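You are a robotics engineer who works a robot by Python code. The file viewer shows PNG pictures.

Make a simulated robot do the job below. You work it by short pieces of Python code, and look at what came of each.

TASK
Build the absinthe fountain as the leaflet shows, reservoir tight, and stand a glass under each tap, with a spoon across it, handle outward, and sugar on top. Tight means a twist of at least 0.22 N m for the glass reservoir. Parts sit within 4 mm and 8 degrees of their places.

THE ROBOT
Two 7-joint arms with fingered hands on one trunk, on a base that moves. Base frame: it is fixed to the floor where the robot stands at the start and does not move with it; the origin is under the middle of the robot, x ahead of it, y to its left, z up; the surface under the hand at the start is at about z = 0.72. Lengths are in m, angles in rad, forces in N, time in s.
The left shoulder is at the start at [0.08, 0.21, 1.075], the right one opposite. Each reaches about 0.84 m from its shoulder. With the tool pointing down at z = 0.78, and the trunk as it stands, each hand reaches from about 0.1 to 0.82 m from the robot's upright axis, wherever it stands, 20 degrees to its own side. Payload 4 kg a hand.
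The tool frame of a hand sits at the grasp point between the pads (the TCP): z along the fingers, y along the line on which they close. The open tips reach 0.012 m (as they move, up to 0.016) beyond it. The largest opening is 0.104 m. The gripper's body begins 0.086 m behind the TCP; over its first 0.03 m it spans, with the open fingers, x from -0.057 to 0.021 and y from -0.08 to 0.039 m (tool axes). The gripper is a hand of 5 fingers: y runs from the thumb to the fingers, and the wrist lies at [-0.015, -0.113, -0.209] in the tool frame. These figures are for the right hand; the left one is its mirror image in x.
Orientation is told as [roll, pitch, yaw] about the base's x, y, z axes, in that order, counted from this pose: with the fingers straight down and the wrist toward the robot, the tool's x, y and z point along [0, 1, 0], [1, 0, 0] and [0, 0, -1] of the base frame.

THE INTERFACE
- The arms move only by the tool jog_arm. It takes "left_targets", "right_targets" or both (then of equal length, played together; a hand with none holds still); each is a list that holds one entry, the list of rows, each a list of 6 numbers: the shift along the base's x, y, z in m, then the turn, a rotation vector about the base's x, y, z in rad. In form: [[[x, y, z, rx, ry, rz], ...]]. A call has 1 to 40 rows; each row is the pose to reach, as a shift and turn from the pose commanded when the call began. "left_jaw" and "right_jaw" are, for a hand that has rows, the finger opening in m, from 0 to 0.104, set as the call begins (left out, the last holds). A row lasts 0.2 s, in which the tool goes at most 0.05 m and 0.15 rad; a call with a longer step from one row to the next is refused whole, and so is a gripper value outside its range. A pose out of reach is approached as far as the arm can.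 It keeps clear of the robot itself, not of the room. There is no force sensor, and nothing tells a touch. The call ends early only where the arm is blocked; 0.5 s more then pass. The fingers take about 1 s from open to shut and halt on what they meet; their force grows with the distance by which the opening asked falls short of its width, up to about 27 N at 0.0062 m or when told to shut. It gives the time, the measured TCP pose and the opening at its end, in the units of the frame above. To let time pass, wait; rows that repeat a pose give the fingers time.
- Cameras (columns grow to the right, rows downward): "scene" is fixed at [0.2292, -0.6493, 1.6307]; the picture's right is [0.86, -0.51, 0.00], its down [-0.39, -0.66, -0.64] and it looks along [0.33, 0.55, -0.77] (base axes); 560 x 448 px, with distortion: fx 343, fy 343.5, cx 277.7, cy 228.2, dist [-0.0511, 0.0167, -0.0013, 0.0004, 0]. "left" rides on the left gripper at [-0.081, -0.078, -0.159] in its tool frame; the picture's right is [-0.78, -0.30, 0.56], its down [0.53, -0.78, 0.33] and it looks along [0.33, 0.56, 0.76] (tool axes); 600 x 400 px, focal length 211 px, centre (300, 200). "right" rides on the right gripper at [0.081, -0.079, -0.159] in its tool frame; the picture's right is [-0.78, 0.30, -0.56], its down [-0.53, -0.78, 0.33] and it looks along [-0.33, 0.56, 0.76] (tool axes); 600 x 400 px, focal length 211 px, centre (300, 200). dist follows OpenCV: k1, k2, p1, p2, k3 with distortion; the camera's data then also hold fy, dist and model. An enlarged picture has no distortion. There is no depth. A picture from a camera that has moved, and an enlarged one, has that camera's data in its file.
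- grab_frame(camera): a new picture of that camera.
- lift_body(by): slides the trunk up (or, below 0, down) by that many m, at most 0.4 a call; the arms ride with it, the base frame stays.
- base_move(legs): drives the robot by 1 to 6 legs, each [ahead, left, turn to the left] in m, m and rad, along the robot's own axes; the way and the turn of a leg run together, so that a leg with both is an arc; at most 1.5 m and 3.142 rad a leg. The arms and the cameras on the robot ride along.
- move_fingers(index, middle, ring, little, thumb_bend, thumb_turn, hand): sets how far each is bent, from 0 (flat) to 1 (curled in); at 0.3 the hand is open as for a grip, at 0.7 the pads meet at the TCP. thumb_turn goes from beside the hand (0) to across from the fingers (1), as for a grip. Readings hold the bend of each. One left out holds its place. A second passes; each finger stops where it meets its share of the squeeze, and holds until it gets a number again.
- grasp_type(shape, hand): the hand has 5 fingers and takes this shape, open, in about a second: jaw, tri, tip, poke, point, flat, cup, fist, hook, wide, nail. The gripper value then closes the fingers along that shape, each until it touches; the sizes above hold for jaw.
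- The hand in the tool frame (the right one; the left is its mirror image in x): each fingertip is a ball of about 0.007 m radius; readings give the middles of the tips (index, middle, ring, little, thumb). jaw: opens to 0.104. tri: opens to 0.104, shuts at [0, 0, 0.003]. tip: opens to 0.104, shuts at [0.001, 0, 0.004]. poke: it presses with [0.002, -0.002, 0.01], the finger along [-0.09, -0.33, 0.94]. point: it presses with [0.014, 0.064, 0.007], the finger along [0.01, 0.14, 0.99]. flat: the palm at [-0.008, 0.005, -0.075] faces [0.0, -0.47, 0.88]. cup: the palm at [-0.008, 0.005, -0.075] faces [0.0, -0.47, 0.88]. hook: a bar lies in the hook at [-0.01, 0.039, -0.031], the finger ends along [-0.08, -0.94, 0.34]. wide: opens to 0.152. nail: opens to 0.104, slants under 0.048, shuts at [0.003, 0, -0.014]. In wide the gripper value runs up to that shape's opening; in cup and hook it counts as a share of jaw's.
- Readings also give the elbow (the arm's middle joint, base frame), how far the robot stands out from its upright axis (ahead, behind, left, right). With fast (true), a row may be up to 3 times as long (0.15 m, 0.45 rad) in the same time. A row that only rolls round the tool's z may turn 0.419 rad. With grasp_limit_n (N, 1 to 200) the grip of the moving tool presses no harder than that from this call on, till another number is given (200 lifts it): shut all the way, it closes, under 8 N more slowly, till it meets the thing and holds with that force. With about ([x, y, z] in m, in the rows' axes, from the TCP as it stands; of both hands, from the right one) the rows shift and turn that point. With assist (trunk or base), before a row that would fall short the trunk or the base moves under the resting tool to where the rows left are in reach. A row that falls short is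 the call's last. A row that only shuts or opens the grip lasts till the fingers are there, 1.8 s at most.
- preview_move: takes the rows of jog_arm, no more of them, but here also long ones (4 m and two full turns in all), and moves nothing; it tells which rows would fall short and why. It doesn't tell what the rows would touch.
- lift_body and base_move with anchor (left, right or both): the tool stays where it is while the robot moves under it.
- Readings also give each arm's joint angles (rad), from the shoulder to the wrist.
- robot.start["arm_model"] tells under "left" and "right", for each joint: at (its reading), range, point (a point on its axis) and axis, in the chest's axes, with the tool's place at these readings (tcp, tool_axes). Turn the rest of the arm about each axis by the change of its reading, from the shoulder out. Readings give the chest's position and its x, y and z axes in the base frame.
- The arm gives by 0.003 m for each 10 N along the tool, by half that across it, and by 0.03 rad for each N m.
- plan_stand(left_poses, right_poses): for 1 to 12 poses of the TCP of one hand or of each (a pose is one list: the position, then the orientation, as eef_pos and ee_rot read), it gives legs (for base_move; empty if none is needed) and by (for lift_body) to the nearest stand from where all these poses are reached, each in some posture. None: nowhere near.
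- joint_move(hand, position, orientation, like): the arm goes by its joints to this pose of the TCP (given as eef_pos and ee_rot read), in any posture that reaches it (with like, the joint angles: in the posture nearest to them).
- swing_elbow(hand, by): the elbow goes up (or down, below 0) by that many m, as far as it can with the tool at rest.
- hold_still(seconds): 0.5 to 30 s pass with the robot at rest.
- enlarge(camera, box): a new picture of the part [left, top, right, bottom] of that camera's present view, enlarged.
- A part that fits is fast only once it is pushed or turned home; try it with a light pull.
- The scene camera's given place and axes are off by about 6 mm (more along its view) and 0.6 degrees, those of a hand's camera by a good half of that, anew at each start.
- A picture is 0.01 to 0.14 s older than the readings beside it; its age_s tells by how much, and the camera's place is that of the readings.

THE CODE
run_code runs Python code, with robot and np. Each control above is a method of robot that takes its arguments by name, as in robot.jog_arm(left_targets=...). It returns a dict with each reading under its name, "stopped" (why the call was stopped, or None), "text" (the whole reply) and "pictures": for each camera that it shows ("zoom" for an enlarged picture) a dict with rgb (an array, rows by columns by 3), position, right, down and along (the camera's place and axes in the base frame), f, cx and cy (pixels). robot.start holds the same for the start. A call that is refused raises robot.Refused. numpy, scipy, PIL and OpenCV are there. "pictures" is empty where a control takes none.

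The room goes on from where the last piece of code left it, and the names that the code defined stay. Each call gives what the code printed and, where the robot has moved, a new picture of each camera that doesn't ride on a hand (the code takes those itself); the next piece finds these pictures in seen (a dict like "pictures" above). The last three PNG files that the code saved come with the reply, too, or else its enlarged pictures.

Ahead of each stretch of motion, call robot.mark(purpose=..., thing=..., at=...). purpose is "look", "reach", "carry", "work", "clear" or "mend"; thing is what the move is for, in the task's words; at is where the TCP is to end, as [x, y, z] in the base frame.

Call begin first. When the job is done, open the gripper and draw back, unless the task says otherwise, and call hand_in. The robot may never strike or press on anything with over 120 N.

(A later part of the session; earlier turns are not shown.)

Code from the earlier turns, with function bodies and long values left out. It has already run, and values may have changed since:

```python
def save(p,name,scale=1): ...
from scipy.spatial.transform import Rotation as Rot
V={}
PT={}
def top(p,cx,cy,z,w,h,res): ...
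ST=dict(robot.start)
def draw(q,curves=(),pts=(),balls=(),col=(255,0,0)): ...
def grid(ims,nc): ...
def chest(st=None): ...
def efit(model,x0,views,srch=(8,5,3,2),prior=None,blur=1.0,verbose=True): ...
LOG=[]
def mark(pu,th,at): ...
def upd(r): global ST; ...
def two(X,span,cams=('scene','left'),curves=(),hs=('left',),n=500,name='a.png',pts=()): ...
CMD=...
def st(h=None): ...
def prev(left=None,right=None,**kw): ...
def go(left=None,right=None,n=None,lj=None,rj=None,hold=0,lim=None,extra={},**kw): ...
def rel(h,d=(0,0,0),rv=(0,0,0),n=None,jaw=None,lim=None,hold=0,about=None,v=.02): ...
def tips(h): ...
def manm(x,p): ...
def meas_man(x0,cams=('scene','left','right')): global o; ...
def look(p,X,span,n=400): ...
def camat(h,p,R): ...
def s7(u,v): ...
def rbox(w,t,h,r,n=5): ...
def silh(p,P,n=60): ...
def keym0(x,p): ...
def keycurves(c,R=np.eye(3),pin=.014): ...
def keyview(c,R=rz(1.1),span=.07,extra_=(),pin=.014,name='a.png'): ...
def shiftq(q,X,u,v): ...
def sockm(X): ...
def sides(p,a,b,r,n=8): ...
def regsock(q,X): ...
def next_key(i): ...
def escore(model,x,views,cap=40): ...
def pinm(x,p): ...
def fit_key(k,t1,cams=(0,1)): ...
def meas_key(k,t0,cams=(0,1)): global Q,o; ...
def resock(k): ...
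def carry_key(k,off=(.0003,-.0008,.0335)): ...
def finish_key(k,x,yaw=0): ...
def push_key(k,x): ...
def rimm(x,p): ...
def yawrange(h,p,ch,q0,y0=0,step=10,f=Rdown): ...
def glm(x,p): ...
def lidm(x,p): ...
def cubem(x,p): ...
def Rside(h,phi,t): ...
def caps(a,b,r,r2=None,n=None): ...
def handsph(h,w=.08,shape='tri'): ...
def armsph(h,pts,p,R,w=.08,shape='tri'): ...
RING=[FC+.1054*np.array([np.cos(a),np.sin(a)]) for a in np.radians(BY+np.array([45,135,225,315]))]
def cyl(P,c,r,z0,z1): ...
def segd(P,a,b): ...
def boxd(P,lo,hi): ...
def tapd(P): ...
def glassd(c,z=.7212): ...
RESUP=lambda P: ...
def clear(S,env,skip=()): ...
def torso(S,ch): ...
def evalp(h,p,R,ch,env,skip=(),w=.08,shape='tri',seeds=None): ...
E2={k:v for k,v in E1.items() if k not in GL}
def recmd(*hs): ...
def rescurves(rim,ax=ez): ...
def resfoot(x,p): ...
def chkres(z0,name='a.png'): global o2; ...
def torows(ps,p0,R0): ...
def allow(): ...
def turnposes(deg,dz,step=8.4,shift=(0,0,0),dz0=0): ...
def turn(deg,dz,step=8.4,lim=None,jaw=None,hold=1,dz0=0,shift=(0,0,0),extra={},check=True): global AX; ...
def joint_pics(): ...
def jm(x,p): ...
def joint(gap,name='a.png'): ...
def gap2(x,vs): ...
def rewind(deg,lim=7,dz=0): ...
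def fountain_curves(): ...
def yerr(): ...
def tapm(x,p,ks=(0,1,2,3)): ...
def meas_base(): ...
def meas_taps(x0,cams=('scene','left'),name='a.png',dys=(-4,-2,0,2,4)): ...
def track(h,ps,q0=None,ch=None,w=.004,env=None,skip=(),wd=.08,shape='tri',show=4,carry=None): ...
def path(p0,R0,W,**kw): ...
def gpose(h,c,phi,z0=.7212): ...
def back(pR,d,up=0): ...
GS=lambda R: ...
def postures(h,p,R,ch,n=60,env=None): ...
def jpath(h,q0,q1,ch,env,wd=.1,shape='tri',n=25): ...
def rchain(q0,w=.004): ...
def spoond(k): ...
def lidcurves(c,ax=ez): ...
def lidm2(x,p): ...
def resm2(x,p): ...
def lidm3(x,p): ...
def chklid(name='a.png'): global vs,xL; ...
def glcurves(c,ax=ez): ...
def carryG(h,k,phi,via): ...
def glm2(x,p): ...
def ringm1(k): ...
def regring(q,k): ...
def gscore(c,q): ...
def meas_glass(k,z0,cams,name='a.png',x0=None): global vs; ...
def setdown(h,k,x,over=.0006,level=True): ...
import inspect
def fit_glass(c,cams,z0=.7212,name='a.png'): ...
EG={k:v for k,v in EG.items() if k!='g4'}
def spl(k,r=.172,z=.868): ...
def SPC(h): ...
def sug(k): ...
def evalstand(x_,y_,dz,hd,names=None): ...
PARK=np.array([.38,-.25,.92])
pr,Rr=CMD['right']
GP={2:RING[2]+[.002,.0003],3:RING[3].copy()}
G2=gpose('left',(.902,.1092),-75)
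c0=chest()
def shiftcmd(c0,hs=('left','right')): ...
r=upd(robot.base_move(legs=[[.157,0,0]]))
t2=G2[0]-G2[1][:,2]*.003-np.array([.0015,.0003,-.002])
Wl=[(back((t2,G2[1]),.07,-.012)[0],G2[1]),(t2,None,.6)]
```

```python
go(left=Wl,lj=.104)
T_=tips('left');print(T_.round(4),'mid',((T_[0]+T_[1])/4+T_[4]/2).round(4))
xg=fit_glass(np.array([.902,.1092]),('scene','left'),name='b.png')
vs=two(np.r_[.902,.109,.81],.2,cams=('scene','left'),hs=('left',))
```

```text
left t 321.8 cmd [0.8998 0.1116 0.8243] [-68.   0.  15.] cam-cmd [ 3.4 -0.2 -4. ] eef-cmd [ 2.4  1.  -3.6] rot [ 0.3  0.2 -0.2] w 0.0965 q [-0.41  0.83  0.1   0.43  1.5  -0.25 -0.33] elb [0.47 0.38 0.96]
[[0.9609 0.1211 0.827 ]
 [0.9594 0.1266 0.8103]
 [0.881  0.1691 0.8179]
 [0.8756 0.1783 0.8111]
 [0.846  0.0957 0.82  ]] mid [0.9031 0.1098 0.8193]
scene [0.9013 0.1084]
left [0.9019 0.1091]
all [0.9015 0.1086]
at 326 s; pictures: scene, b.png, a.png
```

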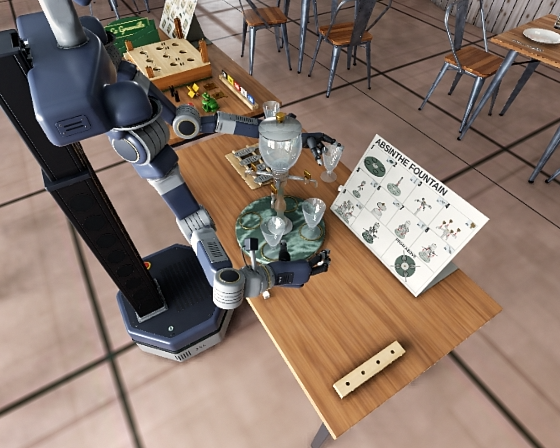

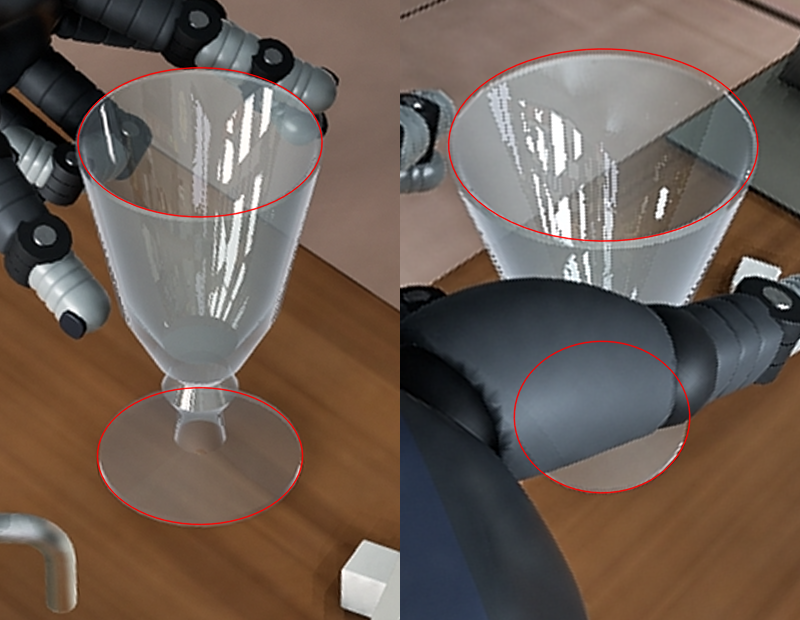

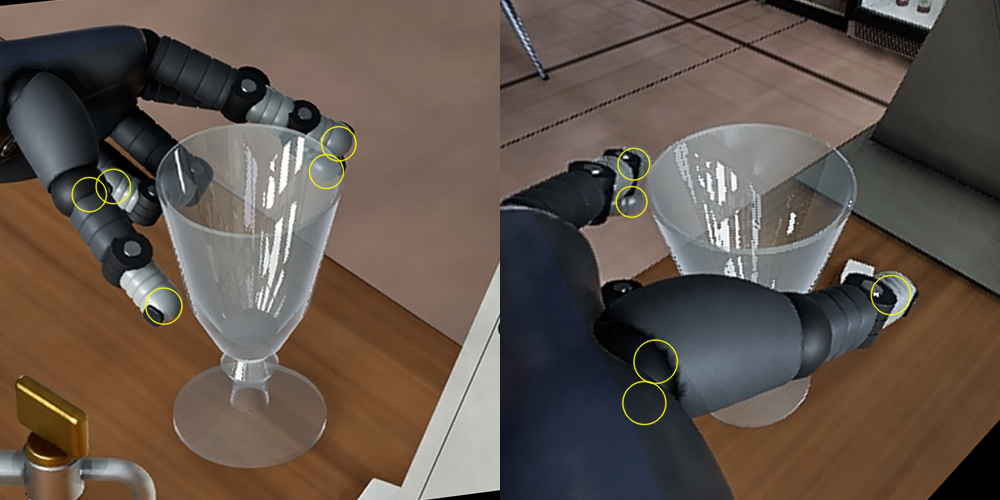

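```python
rel('left',n=1,jaw=0.0,hold=2,lim=9)
print(tips('left').round(4))
vs=two(np.r_[.902,.109,.81],.2,cams=('scene','left'),hs=('left',))
T0=gpose('left',RING[0],-85,.737);t0=T0[0]-T0[1][:,2]*.003-np.array([.001,.0,-.001])
Wl=[(t2+[-.005,0,.04],None,.5),(back((t0,T0[1]),.035,.012)[0]+[.045,0,0],T0[1]),(t0+[0,0,.012],None,.6)]
EG={k:v for k,v in EG.items() if k!='g2'}
prev(left=Wl);track('left',path(*CMD['left'],Wl),env=EG,wd=.06,carry=GS(G2[1]),skip=('table',))
print([ (p-[0,0,.1]).round(3).tolist() for p,R in path(*CMD['left'],Wl)])
```

```text
left t 330.8 cmd [0.8998 0.1116 0.8243] [-68.   0.  15.] cam-cmd [ 2.8  1.4 -3.9] eef-cmd [ 2.7  1.2 -3.6] rot [ 0.3  0.2 -0.2] w 0.067 q [-0.41  0.83  0.1   0.43  1.5  -0.25 -0.33] elb [0.47 0.38 0.96]
[[0.9494 0.1165 0.8268]
 [0.9341 0.1209 0.8104]
 [0.8784 0.1764 0.8212]
 [0.875  0.1847 0.8134]
 [0.8653 0.1008 0.8197]]
11 rows: every row is in reach
  left err 0.000 arm (0.106, 'board', 0) hand (0.013, 'base', 8) torso 0.068 lim 0.44 q [-0.73  0.23  0.06  1.38  0.33 -0.36  0.98] elb [[0.43, 0.4, 0.93], [0.35, 0.42, 0.89], [0.31, 0.43, 0.88]]
[[0.899, 0.112, 0.73], [0.896, 0.111, 0.746], [0.884, 0.11, 0.758], [0.856, 0.107, 0.761], [0.82, 0.103, 0.759], [0.783, 0.099, 0.756], [0.748, 0.094, 0.753], [0.718, 0.086, 0.752], [0.698, 0.073, 0.751], [0.682, 0.061, 0.751], [0.677, 0.056, 0.751]]
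at 331 s; pictures: scene, a.png
```

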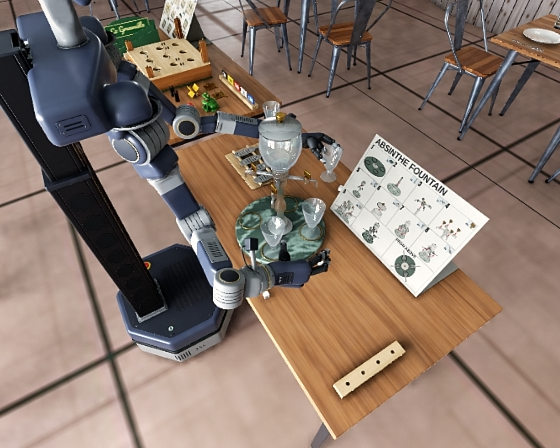

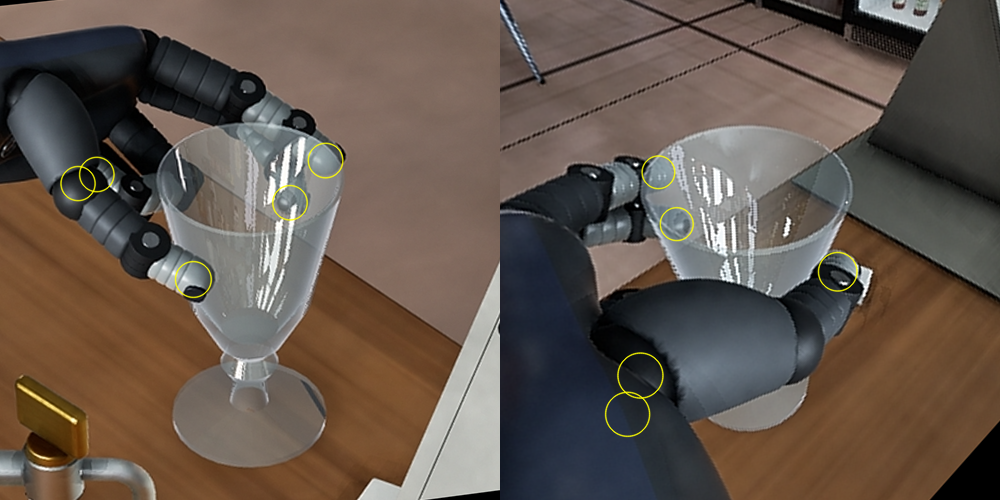

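```python
r=upd(robot.grab_frame(camera='left'))
print(ST['left_bend'],ST['left_width'],ST['left_fingertips']);print(tips('left').round(4))
print([ (L['t'],L.get('right_bend'),L.get('right_width')) for L in LOG if 285<L['t']<297][:3])
vs=two(np.r_[.92,.12,.83],.1,cams=('scene','left','right'),hs=('left',),n=600)
```

```text
[0.39, 0.5, 1.0, 1.0, 0.46, 1.0] 0.067 [[-0.0091, 0.0462, 0.0055], [0.0092, 0.0326, 0.0042], [0.0251, -0.0071, -0.0627], [0.0357, -0.0082, -0.068], [0.0, -0.0391, 0.0024]]
[[0.9494 0.1165 0.8268]
 [0.9341 0.1209 0.8104]
 [0.8784 0.1764 0.8212]
 [0.875  0.1847 0.8134]
 [0.8653 0.1008 0.8197]]
[(290.1, [0.45, 0.49, 0.98, 0.99, 0.47, 1.0], 0.0596), (296.2, [0.45, 0.49, 1.0, 1.0, 0.48, 1.0], 0.0588)]
at 331 s; pictures: a.png
```

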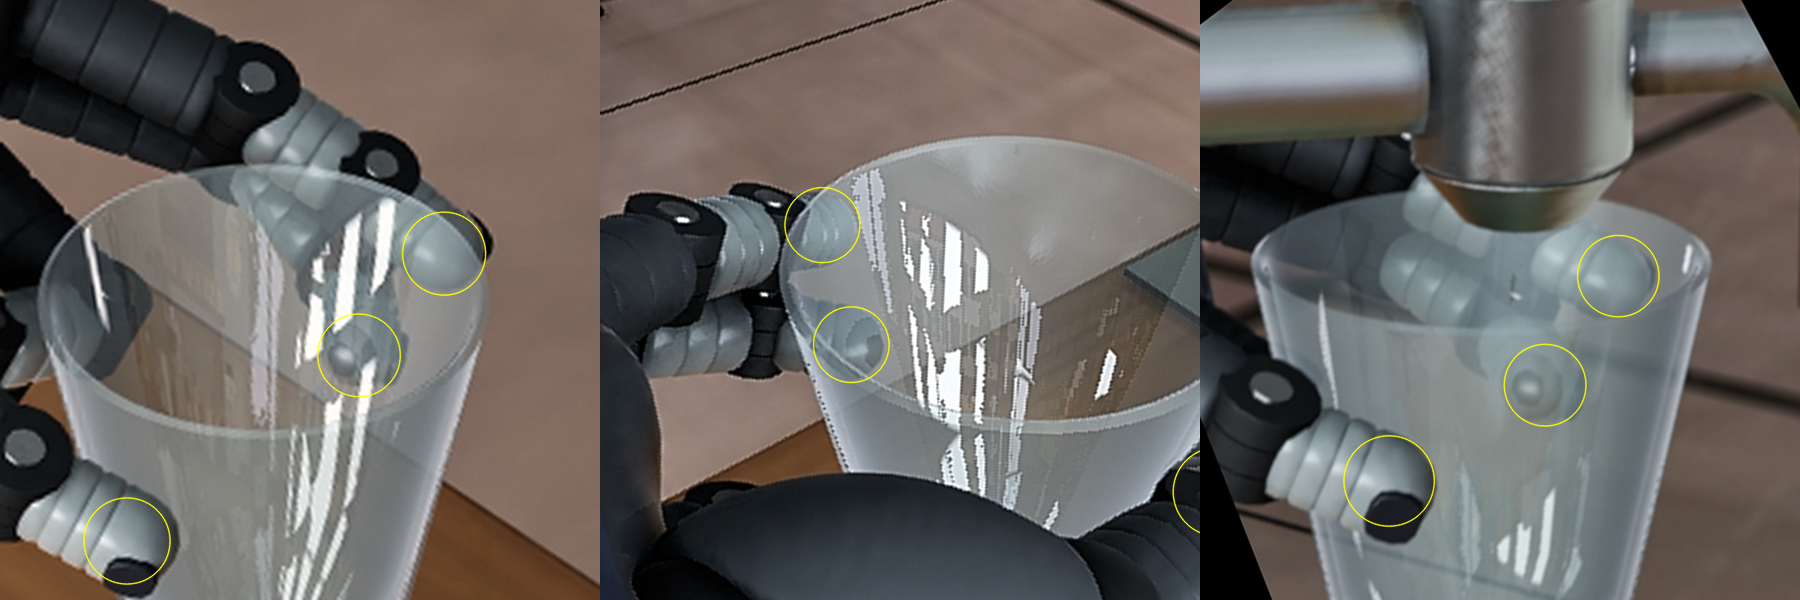

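```python
r=upd(robot.move_fingers(index=.6,hand='left'))
print(ST['left_bend'],ST['left_width'],ST['left_fingertips']);print(tips('left').round(4));print(r['text'][-400:])
vs=two(np.r_[.92,.12,.83],.1,cams=('scene','left','right'),hs=('left',),n=600)
xg=fit_glass(np.array([.902,.1092]),('scene','left'),name='b.png')
```

```text
[0.45, 0.5, 1.0, 1.0, 0.46, 1.0] 0.0614 [[-0.0063, 0.037, 0.0074], [0.0092, 0.0318, 0.0035], [0.0247, -0.0075, -0.064], [0.0359, -0.0064, -0.0687], [0.0, -0.0391, 0.0024]]
[[0.9408 0.1136 0.8236]
 [0.9333 0.1214 0.8107]
 [0.8778 0.1774 0.8221]
 [0.8767 0.186  0.8135]
 [0.8654 0.1009 0.8198]]
 -0.0621], [0.0, -0.0578, 0.0012]]
right_joint angles: [0.887, 0.305, 0.719, 1.597, 1.091, -1.716, -0.021]
right_elbow: [0.3383, -0.0042, 0.8896]
trunk travel left (down, up): [-0.556, 0.284]
robot x, y, heading: [0.1992, 0.2596, 0.002]
stands out: [0.76, 0.27, 0.294, 0.595]
chest position: [0.201, 0.2561, 1.1811]
chest axes: [[1.0, -0.0002, -0.0024], [0.0002, 1.0, 0.0013], [0.0024, -0.0013, 1.0]]
scene [0.9015 0.1089]
left [0.9018 0.1109]
all [0.9017 0.1095]
at 332 s; pictures: scene, a.png, b.png
```

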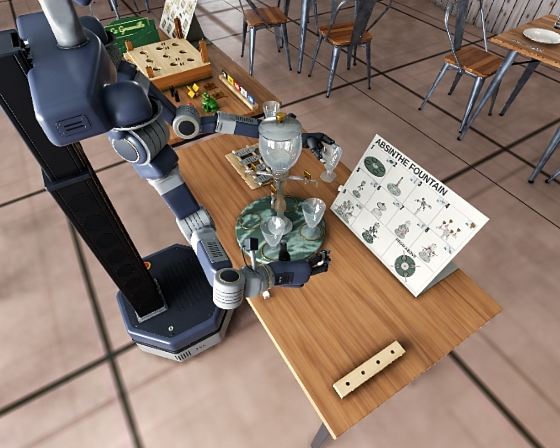

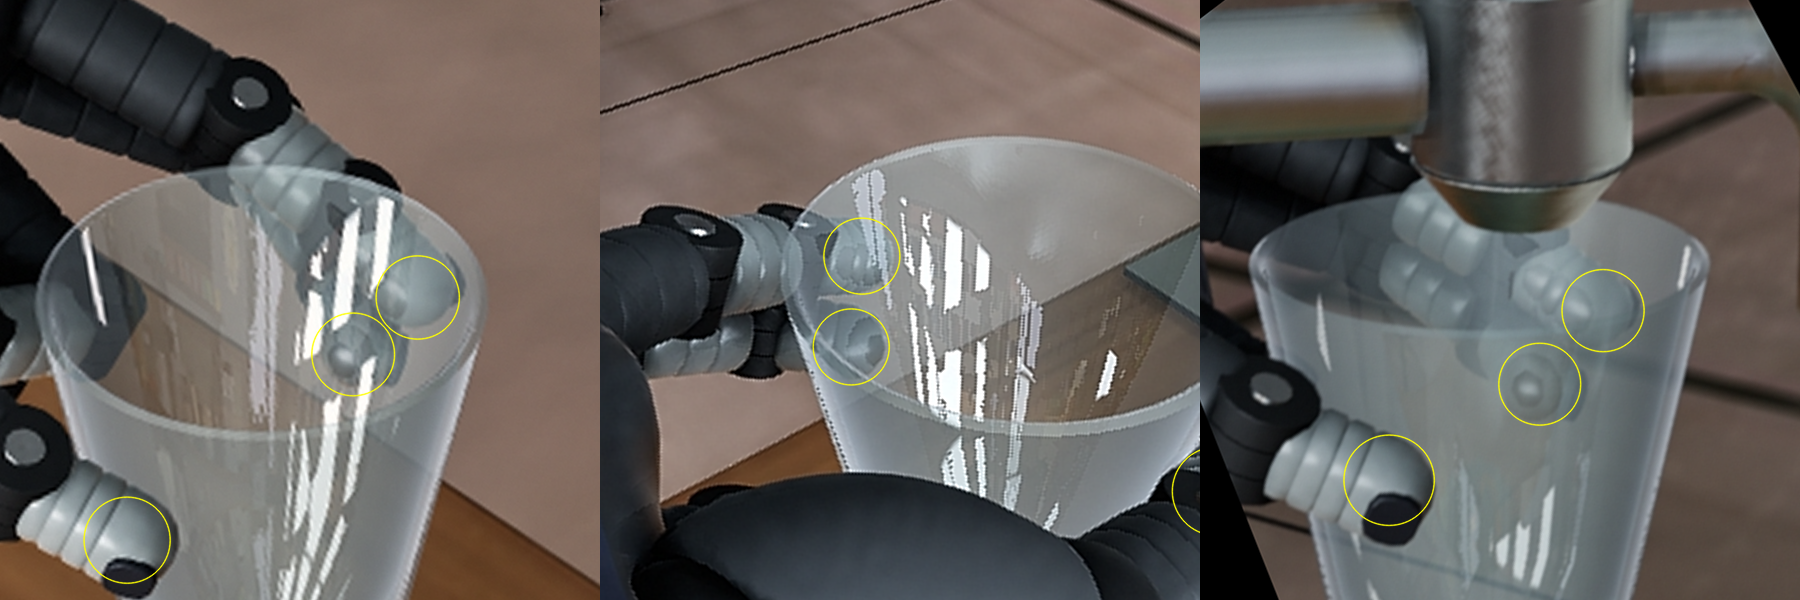

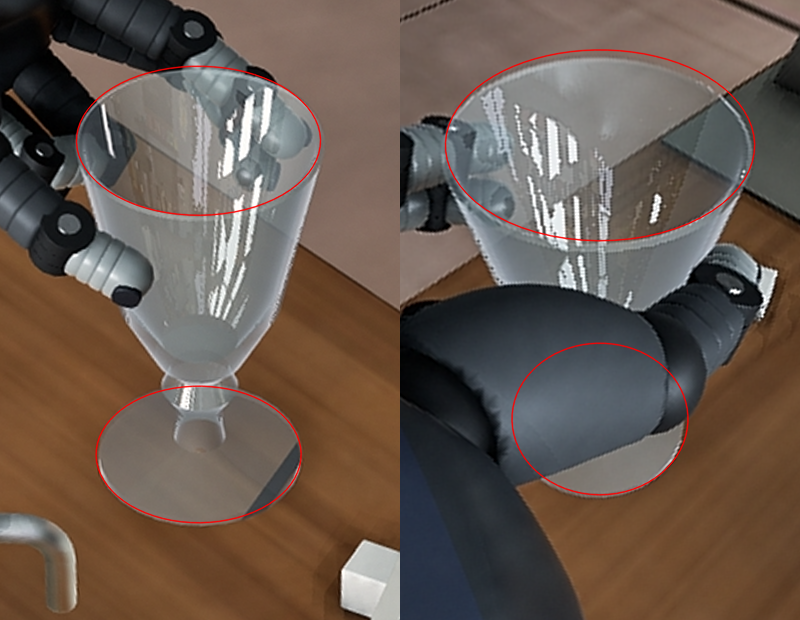

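```python
mark('carry','glass',t0)
go(left=[(t2+[-.002,0,.03],None,.5)])
print(ST['left_bend'],ST['left_width'])
o=two(np.r_[.90,.109,.81],.19,cams=('scene','left','right'),hs=(),n=620);vv=[b for a,b in o]
x=efit(glm2,np.r_[.8995,.109,.750,0,0],vv,srch=(9,6,4,3),prior=[1,1,.003,1,1]);print(np.degrees(x[3:]))
save(grid([draw(q,glm2(x,q),pts=[])[:,110:510] for q in vv],3),'a.png')
```

```text
left t 333.6 cmd [0.8978 0.1116 0.8543] [-68.   0.  15.] cam-cmd [ 1.9 -1.  -2.8] eef-cmd [ 1.4 -0.6 -2.4] rot [ 0.1 -0.2  0.4] w 0.0608 q [-0.37  0.78 -0.08  0.61  1.07 -0.23  0.27] elb [0.46 0.4  0.95]
[0.46, 0.51, 1.0, 1.0, 0.46, 1.0] 0.0608
fit [ 0.9003  0.1085  0.7507 -0.0167 -0.0037] med|res| 0.64
[-0.9574 -0.2141]
at 334 s; pictures: scene, a.png
```

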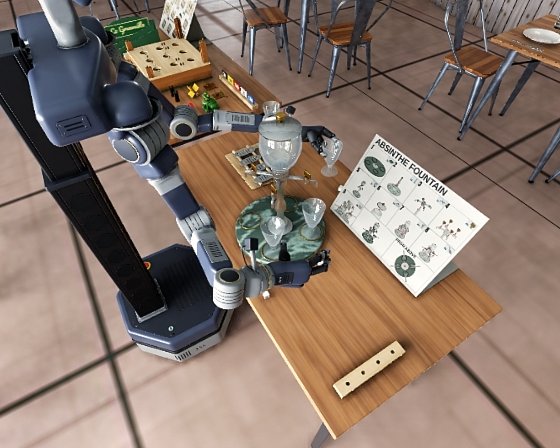

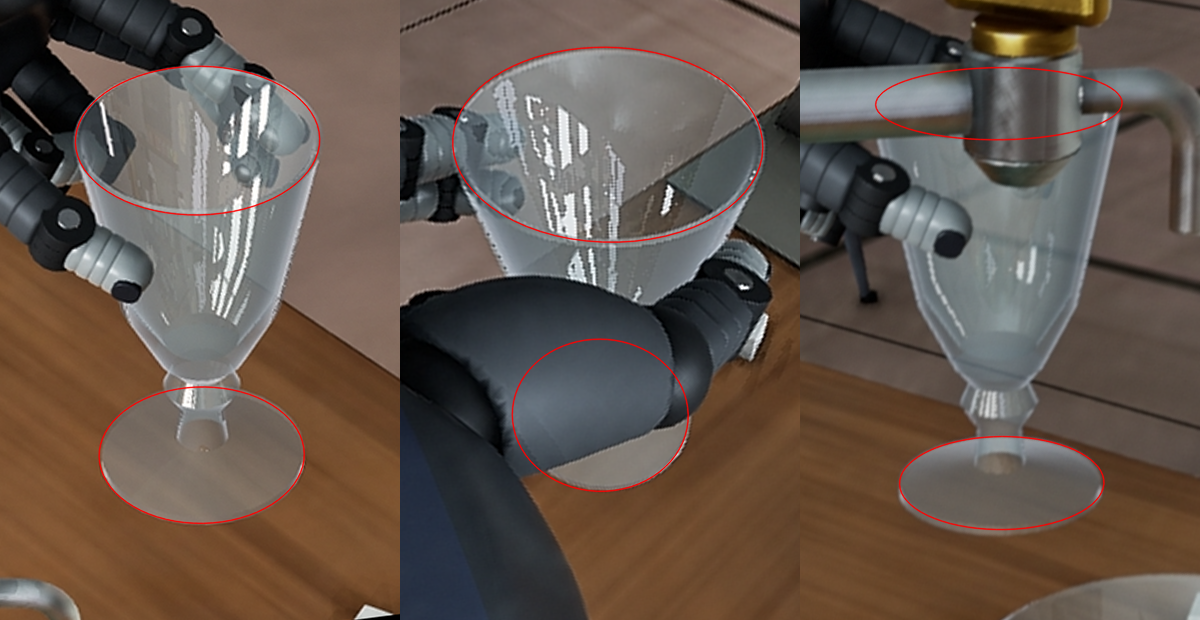

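```python
Wl=[(np.array([.86,.108,.864]),None),(back((t0,T0[1]),.035,.012)[0]+[.045,0,0],T0[1]),(t0+[0,0,.012],None,.6)]
go(left=Wl)
x=meas_glass(0,.749,('scene','left','right'))
```

```text
left t 336.4 cmd [0.6768 0.0563 0.8511] [-68.   0.   5.] cam-cmd [ 2.6 -0.2 -1.7] eef-cmd [ 3.7 -0.9 -1.9] rot [ 0.  -0.2  0.3] w 0.0608 q [-0.73  0.23  0.05  1.38  0.31 -0.35  0.99] elb [0.31 0.43 0.89]
 reg scene [0. 0.] reg left [0.6 0.5] reg right [-1.2 -0.3]
foot - ring [ 1.4 -1.3 10.7] lean [-0.7  0.1]
at 336 s; pictures: scene, a.png
```

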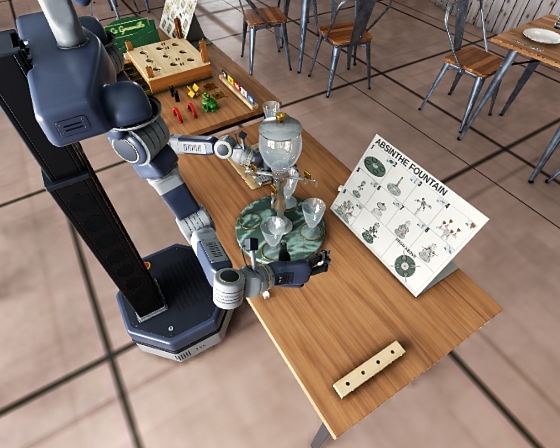

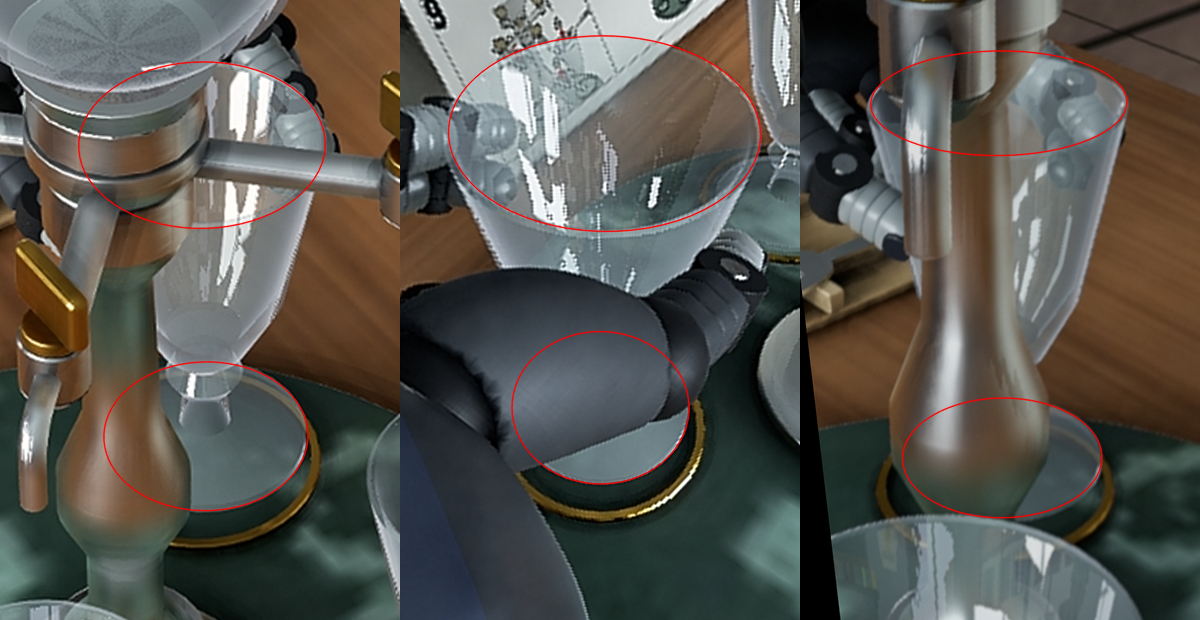

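```python
x_=x.copy();x_[:2]+=[.0004,-.0004]
setdown('left',0,x_,over=.0006)
x2=meas_glass(0,.737,('scene','left','right'))
```

```text
left t 337.7 cmd [0.675  0.058  0.8398] [-68.   0.   5.] cam-cmd [ 2.5  0.2 -1.3] eef-cmd [ 3.2 -0.  -2.4] rot [-0.  -0.3  0.3] w 0.0608 q [-0.72  0.21  0.04  1.36  0.35 -0.32  0.96] elb [0.31 0.44 0.88]
 reg scene [0. 0.] reg left [ 0.2 -0.2] reg right [-1.6  0.1]
foot - ring [-1.   0.8 -0.9] lean [-0.5 -0. ]
at 338 s; pictures: scene, a.png
```

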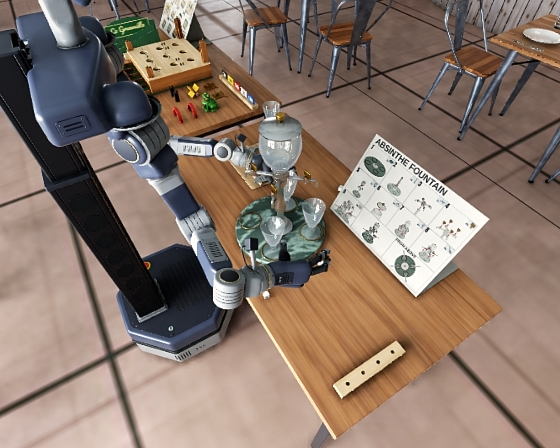

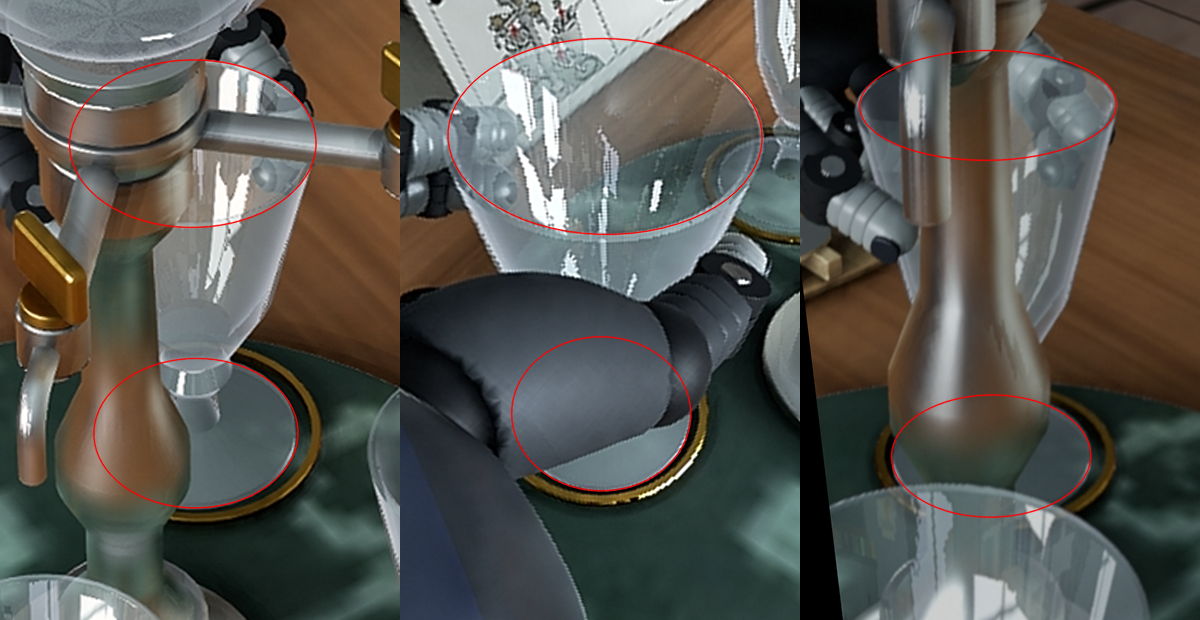

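```python
EG['G0']=E2['G0']
G1=gpose('left',(.8621,.4867),-45);t1=G1[0]-G1[1][:,2]*.003-np.array([.0025,0,-.002])
p,R=CMD['left']
mark('clear','glass',back((p,R),.07,0)[0])
rel('left',n=1,jaw=0.104,hold=1)
print(ST['left_bend'])
Wl=[(back((p,R),.07,0)[0],None,.7),(np.array([.725,.44,.865]),G1[1]),(back((t1,G1[1]),.07,-.012)[0],None)]
prev(left=Wl);track('left',path(p,R,Wl),env=EG,wd=.1)
x2=meas_glass(0,.737,('scene','left','right'))
```

```text
left t 343.1 cmd [0.675  0.058  0.8398] [-68.   0.   5.] cam-cmd [ 2.3  0.1 -0.8] eef-cmd [ 2.4  0.2 -1.9] rot [-0.1 -0.3  0.3] w 0.0975 q [-0.72  0.21  0.04  1.36  0.35 -0.32  0.96] elb [0.31 0.44 0.88]
[0.3, 0.3, 0.95, 0.96, 0.35, 0.97]
16 rows: every row is in reach
  left err 0.000 arm (0.089, 'table', 15) hand (0.01, 'G0', 0) torso 0.065 lim 0.77 q [-0.07  0.22  0.6   1.29  1.06 -0.64  0.03] elb [[0.24, 0.48, 0.88], [0.21, 0.48, 0.89], [0.33, 0.45, 0.88]]
 reg scene [0. 0.] reg left [ 0.3 -0.2] reg right [-1.7  0.2]
foot - ring [-1.3  0.3 -1.2] lean [ 0.1 -0.5]
at 346 s; pictures: scene, a.png
```

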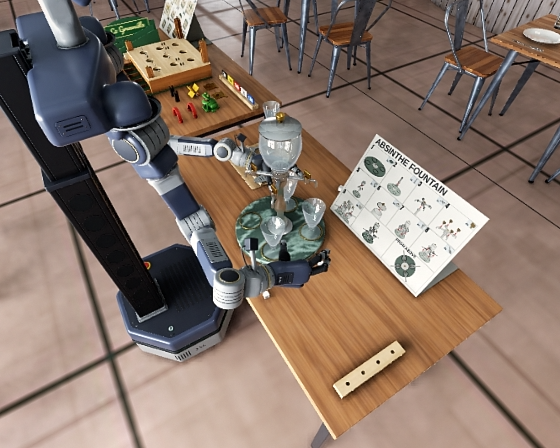

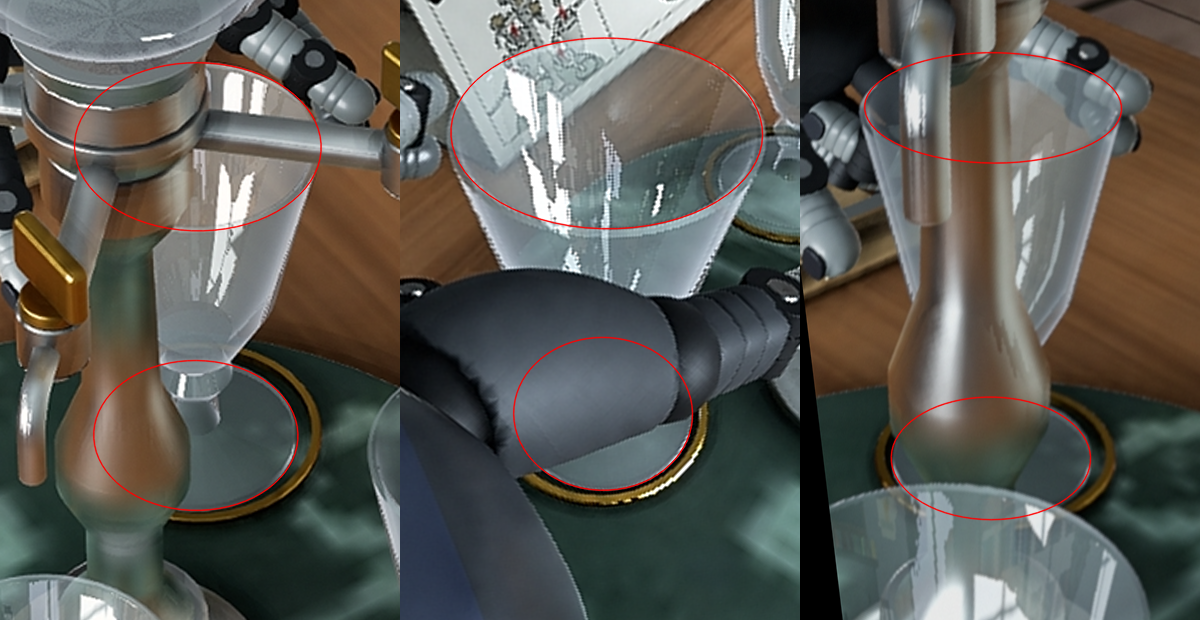

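```python
GP[0]=RING[0]+[-.0011,.0006]
mark('reach','glass',t1)
Wl=[(back((p,R),.07,0)[0],None,.7),(np.array([.725,.47,.865]),G1[1]),(back((t1,G1[1]),.075,-.015)[0],None)]
track('left',path(p,R,Wl),env=EG,wd=.1,skip=('G0',))
go(left=Wl)
xg=fit_glass(np.array([.8621,.4867]),('scene','left'))
```

```text
left err 0.000 arm (0.086, 'table', 15) hand (0.033, 'g1', 13) torso 0.065 lim 0.77 q [-0.06  0.21  0.6   1.29  1.08 -0.64  0.  ] elb [[0.23, 0.48, 0.88], [0.21, 0.47, 0.89], [0.32, 0.45, 0.88]]
left t 351.2 cmd [0.8046 0.5417 0.8093] [-68.   0.  45.] cam-cmd [ 2.6 -0.8 -2.1] eef-cmd [ 2.3  1.4 -1.4] rot [0.1 0.2 0.1] w 0.0975 q [-0.02  0.2   0.56  1.3   1.08 -0.63  0.02] elb [0.32 0.46 0.88]
scene [0.8611 0.4854]
left [0.8619 0.4869]
all [0.8616 0.4867]
at 353 s; pictures: scene, a.png
```

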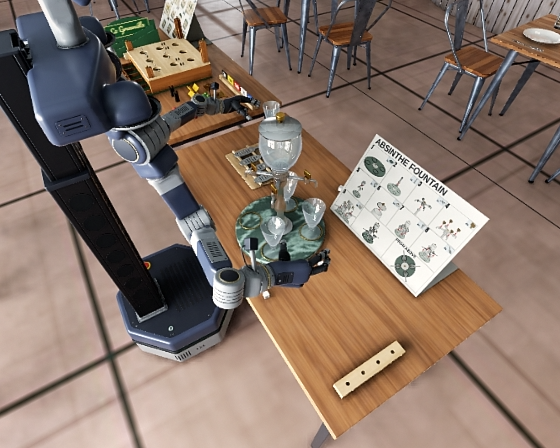

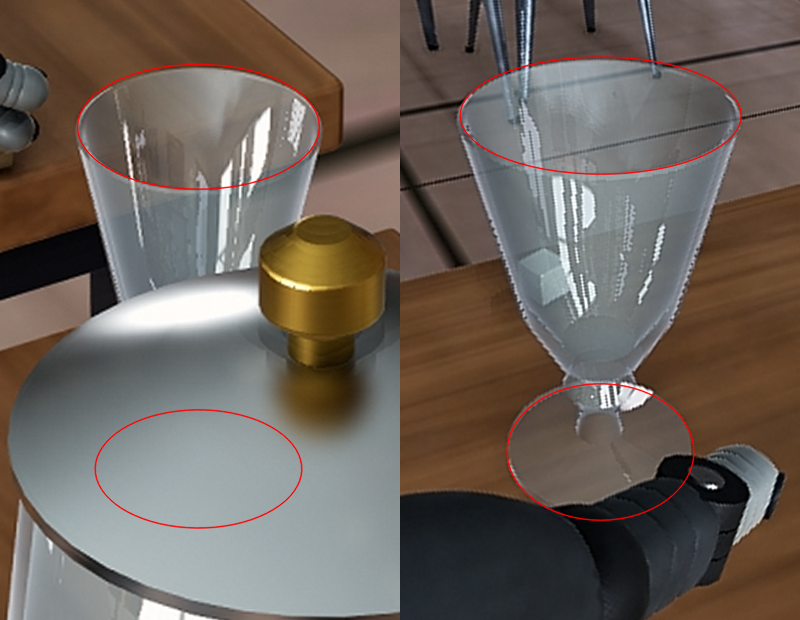

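```python
t1=np.r_[.8616,.4865,.8212]-G1[1][:,2]*.003-np.array([.0024,0.0003,-.002])
go(left=[(t1,None,.6)])
T_=tips('left');mid=(T_[0]+T_[1])/4+T_[4]/2;print('mid',mid.round(4))
if np.linalg.norm(mid[:2]-[.8616,.4865])<.003:
    rel('left',n=1,jaw=0.0,hold=2,lim=9)
    T_=tips('left');print(ST['left_bend'],T_.round(4),np.linalg.norm(T_[:,:2]-[.8616,.4865],axis=1).round(4))
vs=two(np.r_[.8616,.4865,.81],.2,cams=('scene','left'),hs=('left',))
```

```text
left t 356.2 cmd [0.8572 0.4882 0.8243] [-68.  -0.  45.] cam-cmd [ 1.6  1.  -0.9] eef-cmd [ 1.5  1.2 -1.5] rot [0.1 0.2 0.2] w 0.0975 q [-0.13  0.32  0.51  1.22  0.89 -0.49  0.2 ] elb [0.36 0.45 0.89]
mid [0.8597 0.4871 0.8222]
left t 359.4 cmd [0.8572 0.4882 0.8243] [-68.  -0.  45.] cam-cmd [ 1.6  0.8 -1.4] eef-cmd [ 1.5  2.1 -3.3] rot [0.1 0.2 0.2] w 0.0572 q [-0.13  0.32  0.51  1.22  0.89 -0.49  0.2 ] elb [0.35 0.44 0.89]
[0.46, 0.48, 0.98, 0.99, 0.49, 1.0] [[0.8901 0.5122 0.8286]
 [0.8831 0.5141 0.8119]
 [0.8084 0.5303 0.8224]
 [0.8005 0.5366 0.8132]
 [0.836  0.4626 0.8202]] [0.0384 0.035  0.0689 0.079  0.035 ]
at 359 s; pictures: scene, a.png
```

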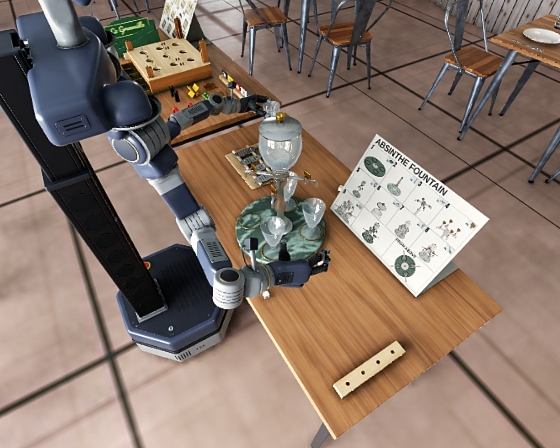

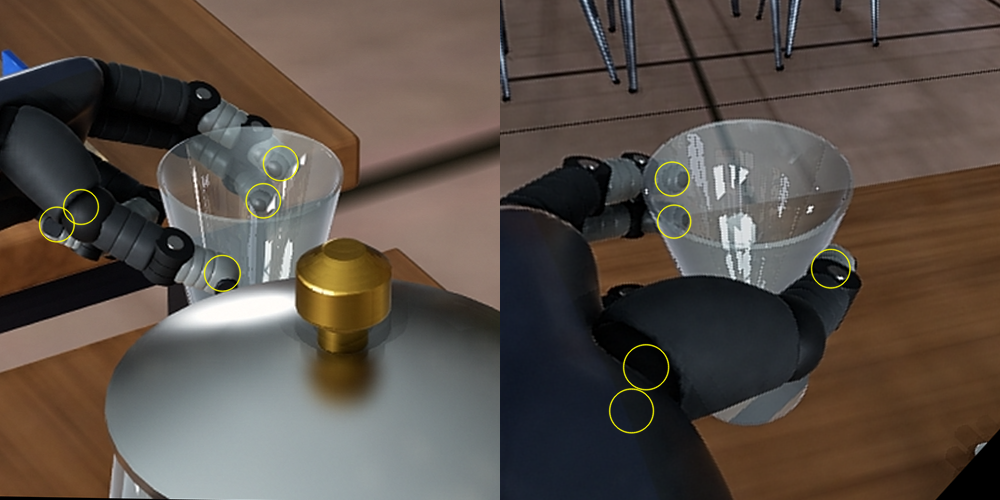

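```python
EG={k:v for k,v in EG.items() if k!='g1'}
T1=gpose('left',RING[1],-90,.737);t11=T1[0]-T1[1][:,2]*.003-np.array([.002,.0,-.002])
Wl=[(t1+[-.005,-.005,.048],None,.5),(back((t11,T1[1]),.07,.005)[0]+[.015,0,0],T1[1]),(t11+[0,0,.012],None,.6)]
pv=prev(left=Wl);track('left',path(*CMD['left'],Wl),env=EG,wd=.06,carry=GS(G1[1]),skip=('table',))
print([ (p-[0,0,.1036]).round(3).tolist() for p,R in path(*CMD['left'],Wl)])
```

```text
19 rows: every row is in reach
  left err 0.000 arm (0.107, 'table', 0) hand (0.009, 'base', 15) torso 0.037 lim 0.73 q [-0.26 -0.12 -0.67  1.71 -0.17 -0.35  1.43] elb [[0.26, 0.46, 0.88], [0.2, 0.52, 0.9], [0.23, 0.49, 0.88]]
[[0.857, 0.488, 0.727], [0.855, 0.485, 0.744], [0.848, 0.479, 0.76], [0.831, 0.459, 0.766], [0.806, 0.43, 0.765], [0.781, 0.4, 0.762], [0.755, 0.37, 0.76], [0.729, 0.34, 0.758], [0.703, 0.31, 0.756], [0.677, 0.28, 0.753], [0.651, 0.249, 0.751], [0.625, 0.219, 0.749], [0.599, 0.189, 0.747], [0.573, 0.159, 0.744], [0.551, 0.13, 0.743], [0.539, 0.105, 0.744], [0.533, 0.081, 0.746], [0.529, 0.061, 0.748], [0.527, 0.053, 0.749]]
at 359 s; pictures: scene
```

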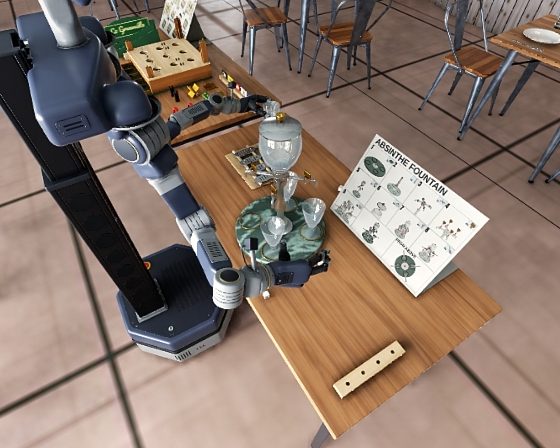

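```python
Wl=[(t1+[-.005,-.005,.048],None,.5),(back((t11,T1[1]),.07,.026)[0]+[.015,0,0],T1[1]),(t11+[0,0,.012],None,.6)]
print([ round(float(p[2]-.1036),3) for p,R in path(*CMD['left'],Wl)])
mark('carry','glass',t11)
go(left=Wl)
x=meas_glass(1,.749,('scene','left','right'))
```

```text
[0.727, 0.744, 0.76, 0.767, 0.768, 0.767, 0.767, 0.766, 0.766, 0.765, 0.765, 0.764, 0.764, 0.763, 0.762, 0.758, 0.754, 0.75, 0.749]
left t 363.7 cmd [0.527  0.0533 0.8521] [-68.   0.   0.] cam-cmd [ 1.7 -0.2 -3. ] eef-cmd [ 2.3 -0.5 -1.2] rot [ 0.2 -0.1  0.2] w 0.0566 q [-0.37 -0.11 -0.57  1.7  -0.22 -0.35  1.49] elb [0.24 0.49 0.88]
 reg scene [0. 0.] reg left [ 0.8 -0.1] reg right [-1.5 -1.5]
foot - ring [ 2.   1.5 10.9] lean [-0.2 -1.5]
at 364 s; pictures: scene, a.png
```

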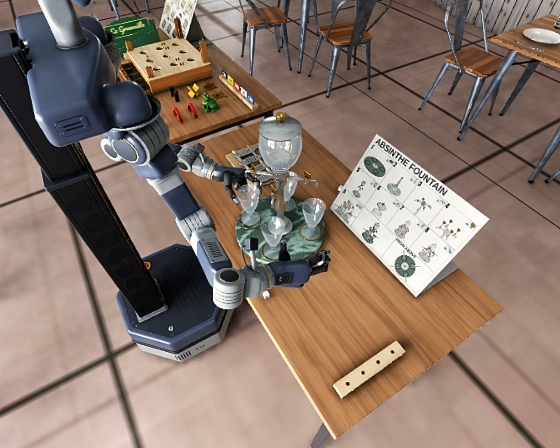

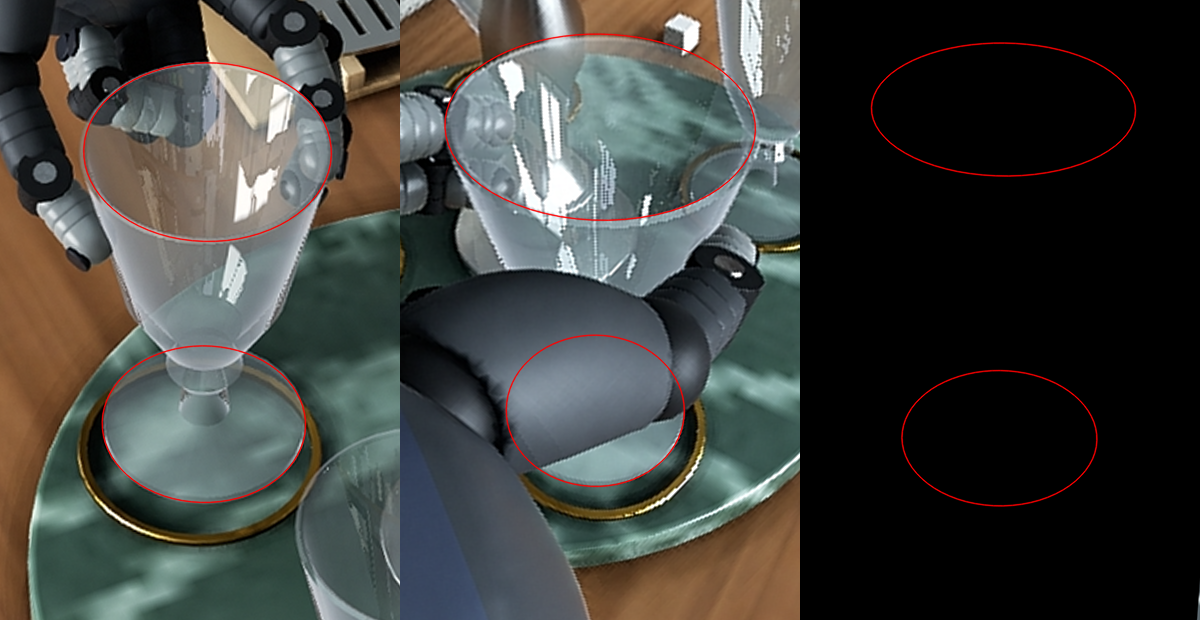

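```python
x=meas_glass(1,.749,('scene','left'))
x_=x.copy();x_[:2]+=[.0002,.0002];x_[3:]*=.7
setdown('left',1,x_,over=.0006)
x2=meas_glass(1,.737,('scene','left'))
```

```text
reg scene [0. 0.] reg left [ 0.8 -0.1]
foot - ring [ 2.   1.5 10.9] lean [-0.2 -1.6]
left t 364.9 cmd [0.525  0.0536 0.8406] [-69.1   0.1  -0. ] cam-cmd [ 0.9  0.5 -1.3] eef-cmd [ 0.9  1.3 -1.7] rot [ 0.3 -0.1  0.2] w 0.0567 q [-0.37 -0.13 -0.57  1.66 -0.22 -0.28  1.5 ] elb [0.23 0.49 0.88]
 reg scene [0. 0.] reg left [ 0.2 -0.5]
foot - ring [-1.3  0.6 -0.1] lean [ 0.1 -0.7]
at 365 s; pictures: scene, a.png
```

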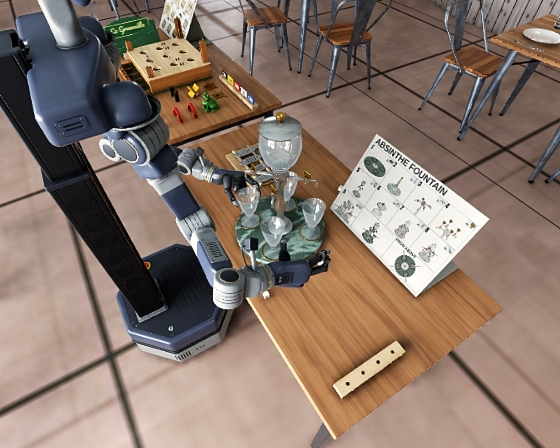

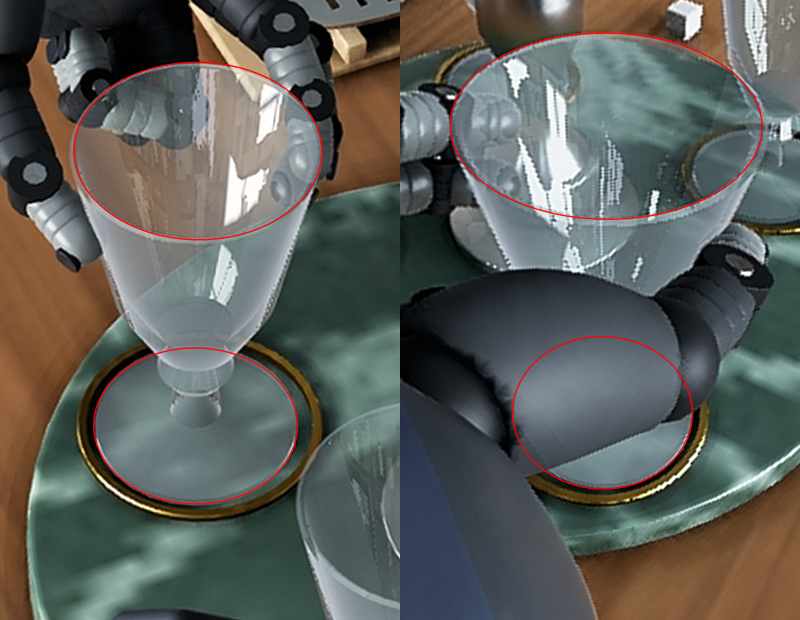

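```python
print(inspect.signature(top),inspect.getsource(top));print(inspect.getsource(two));print(list(V.keys()))
print({k:np.round(v,4).tolist() for k,v in PT.items() if k.startswith('ht') or 'sp' in k or 'bl' in k})
for L in LOG:
    for h in ('left','right'):
        if L.get(h+'_shape')=='tri' and L.get(h+'_width',1)<.05: print(h,L['t'],L[h+'_width'],np.array(L[h+'_fingertips'])[[0,1,4]].tolist())
```

```text
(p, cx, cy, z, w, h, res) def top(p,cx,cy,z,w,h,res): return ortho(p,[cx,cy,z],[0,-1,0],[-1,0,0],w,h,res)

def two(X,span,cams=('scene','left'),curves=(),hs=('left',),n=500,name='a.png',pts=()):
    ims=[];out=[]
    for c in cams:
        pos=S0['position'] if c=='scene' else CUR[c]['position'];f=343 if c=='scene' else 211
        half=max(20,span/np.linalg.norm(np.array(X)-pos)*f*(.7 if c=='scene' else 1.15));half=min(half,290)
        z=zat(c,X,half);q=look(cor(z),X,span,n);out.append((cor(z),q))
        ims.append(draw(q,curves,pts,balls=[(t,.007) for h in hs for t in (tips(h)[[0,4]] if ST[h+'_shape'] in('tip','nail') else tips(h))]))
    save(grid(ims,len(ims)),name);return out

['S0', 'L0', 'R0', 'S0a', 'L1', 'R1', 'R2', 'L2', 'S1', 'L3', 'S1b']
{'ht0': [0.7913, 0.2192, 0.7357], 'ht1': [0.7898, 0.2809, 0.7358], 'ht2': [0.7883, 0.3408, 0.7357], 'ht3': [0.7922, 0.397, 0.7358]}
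at 365 s; pictures: none, as the robot has not moved
```

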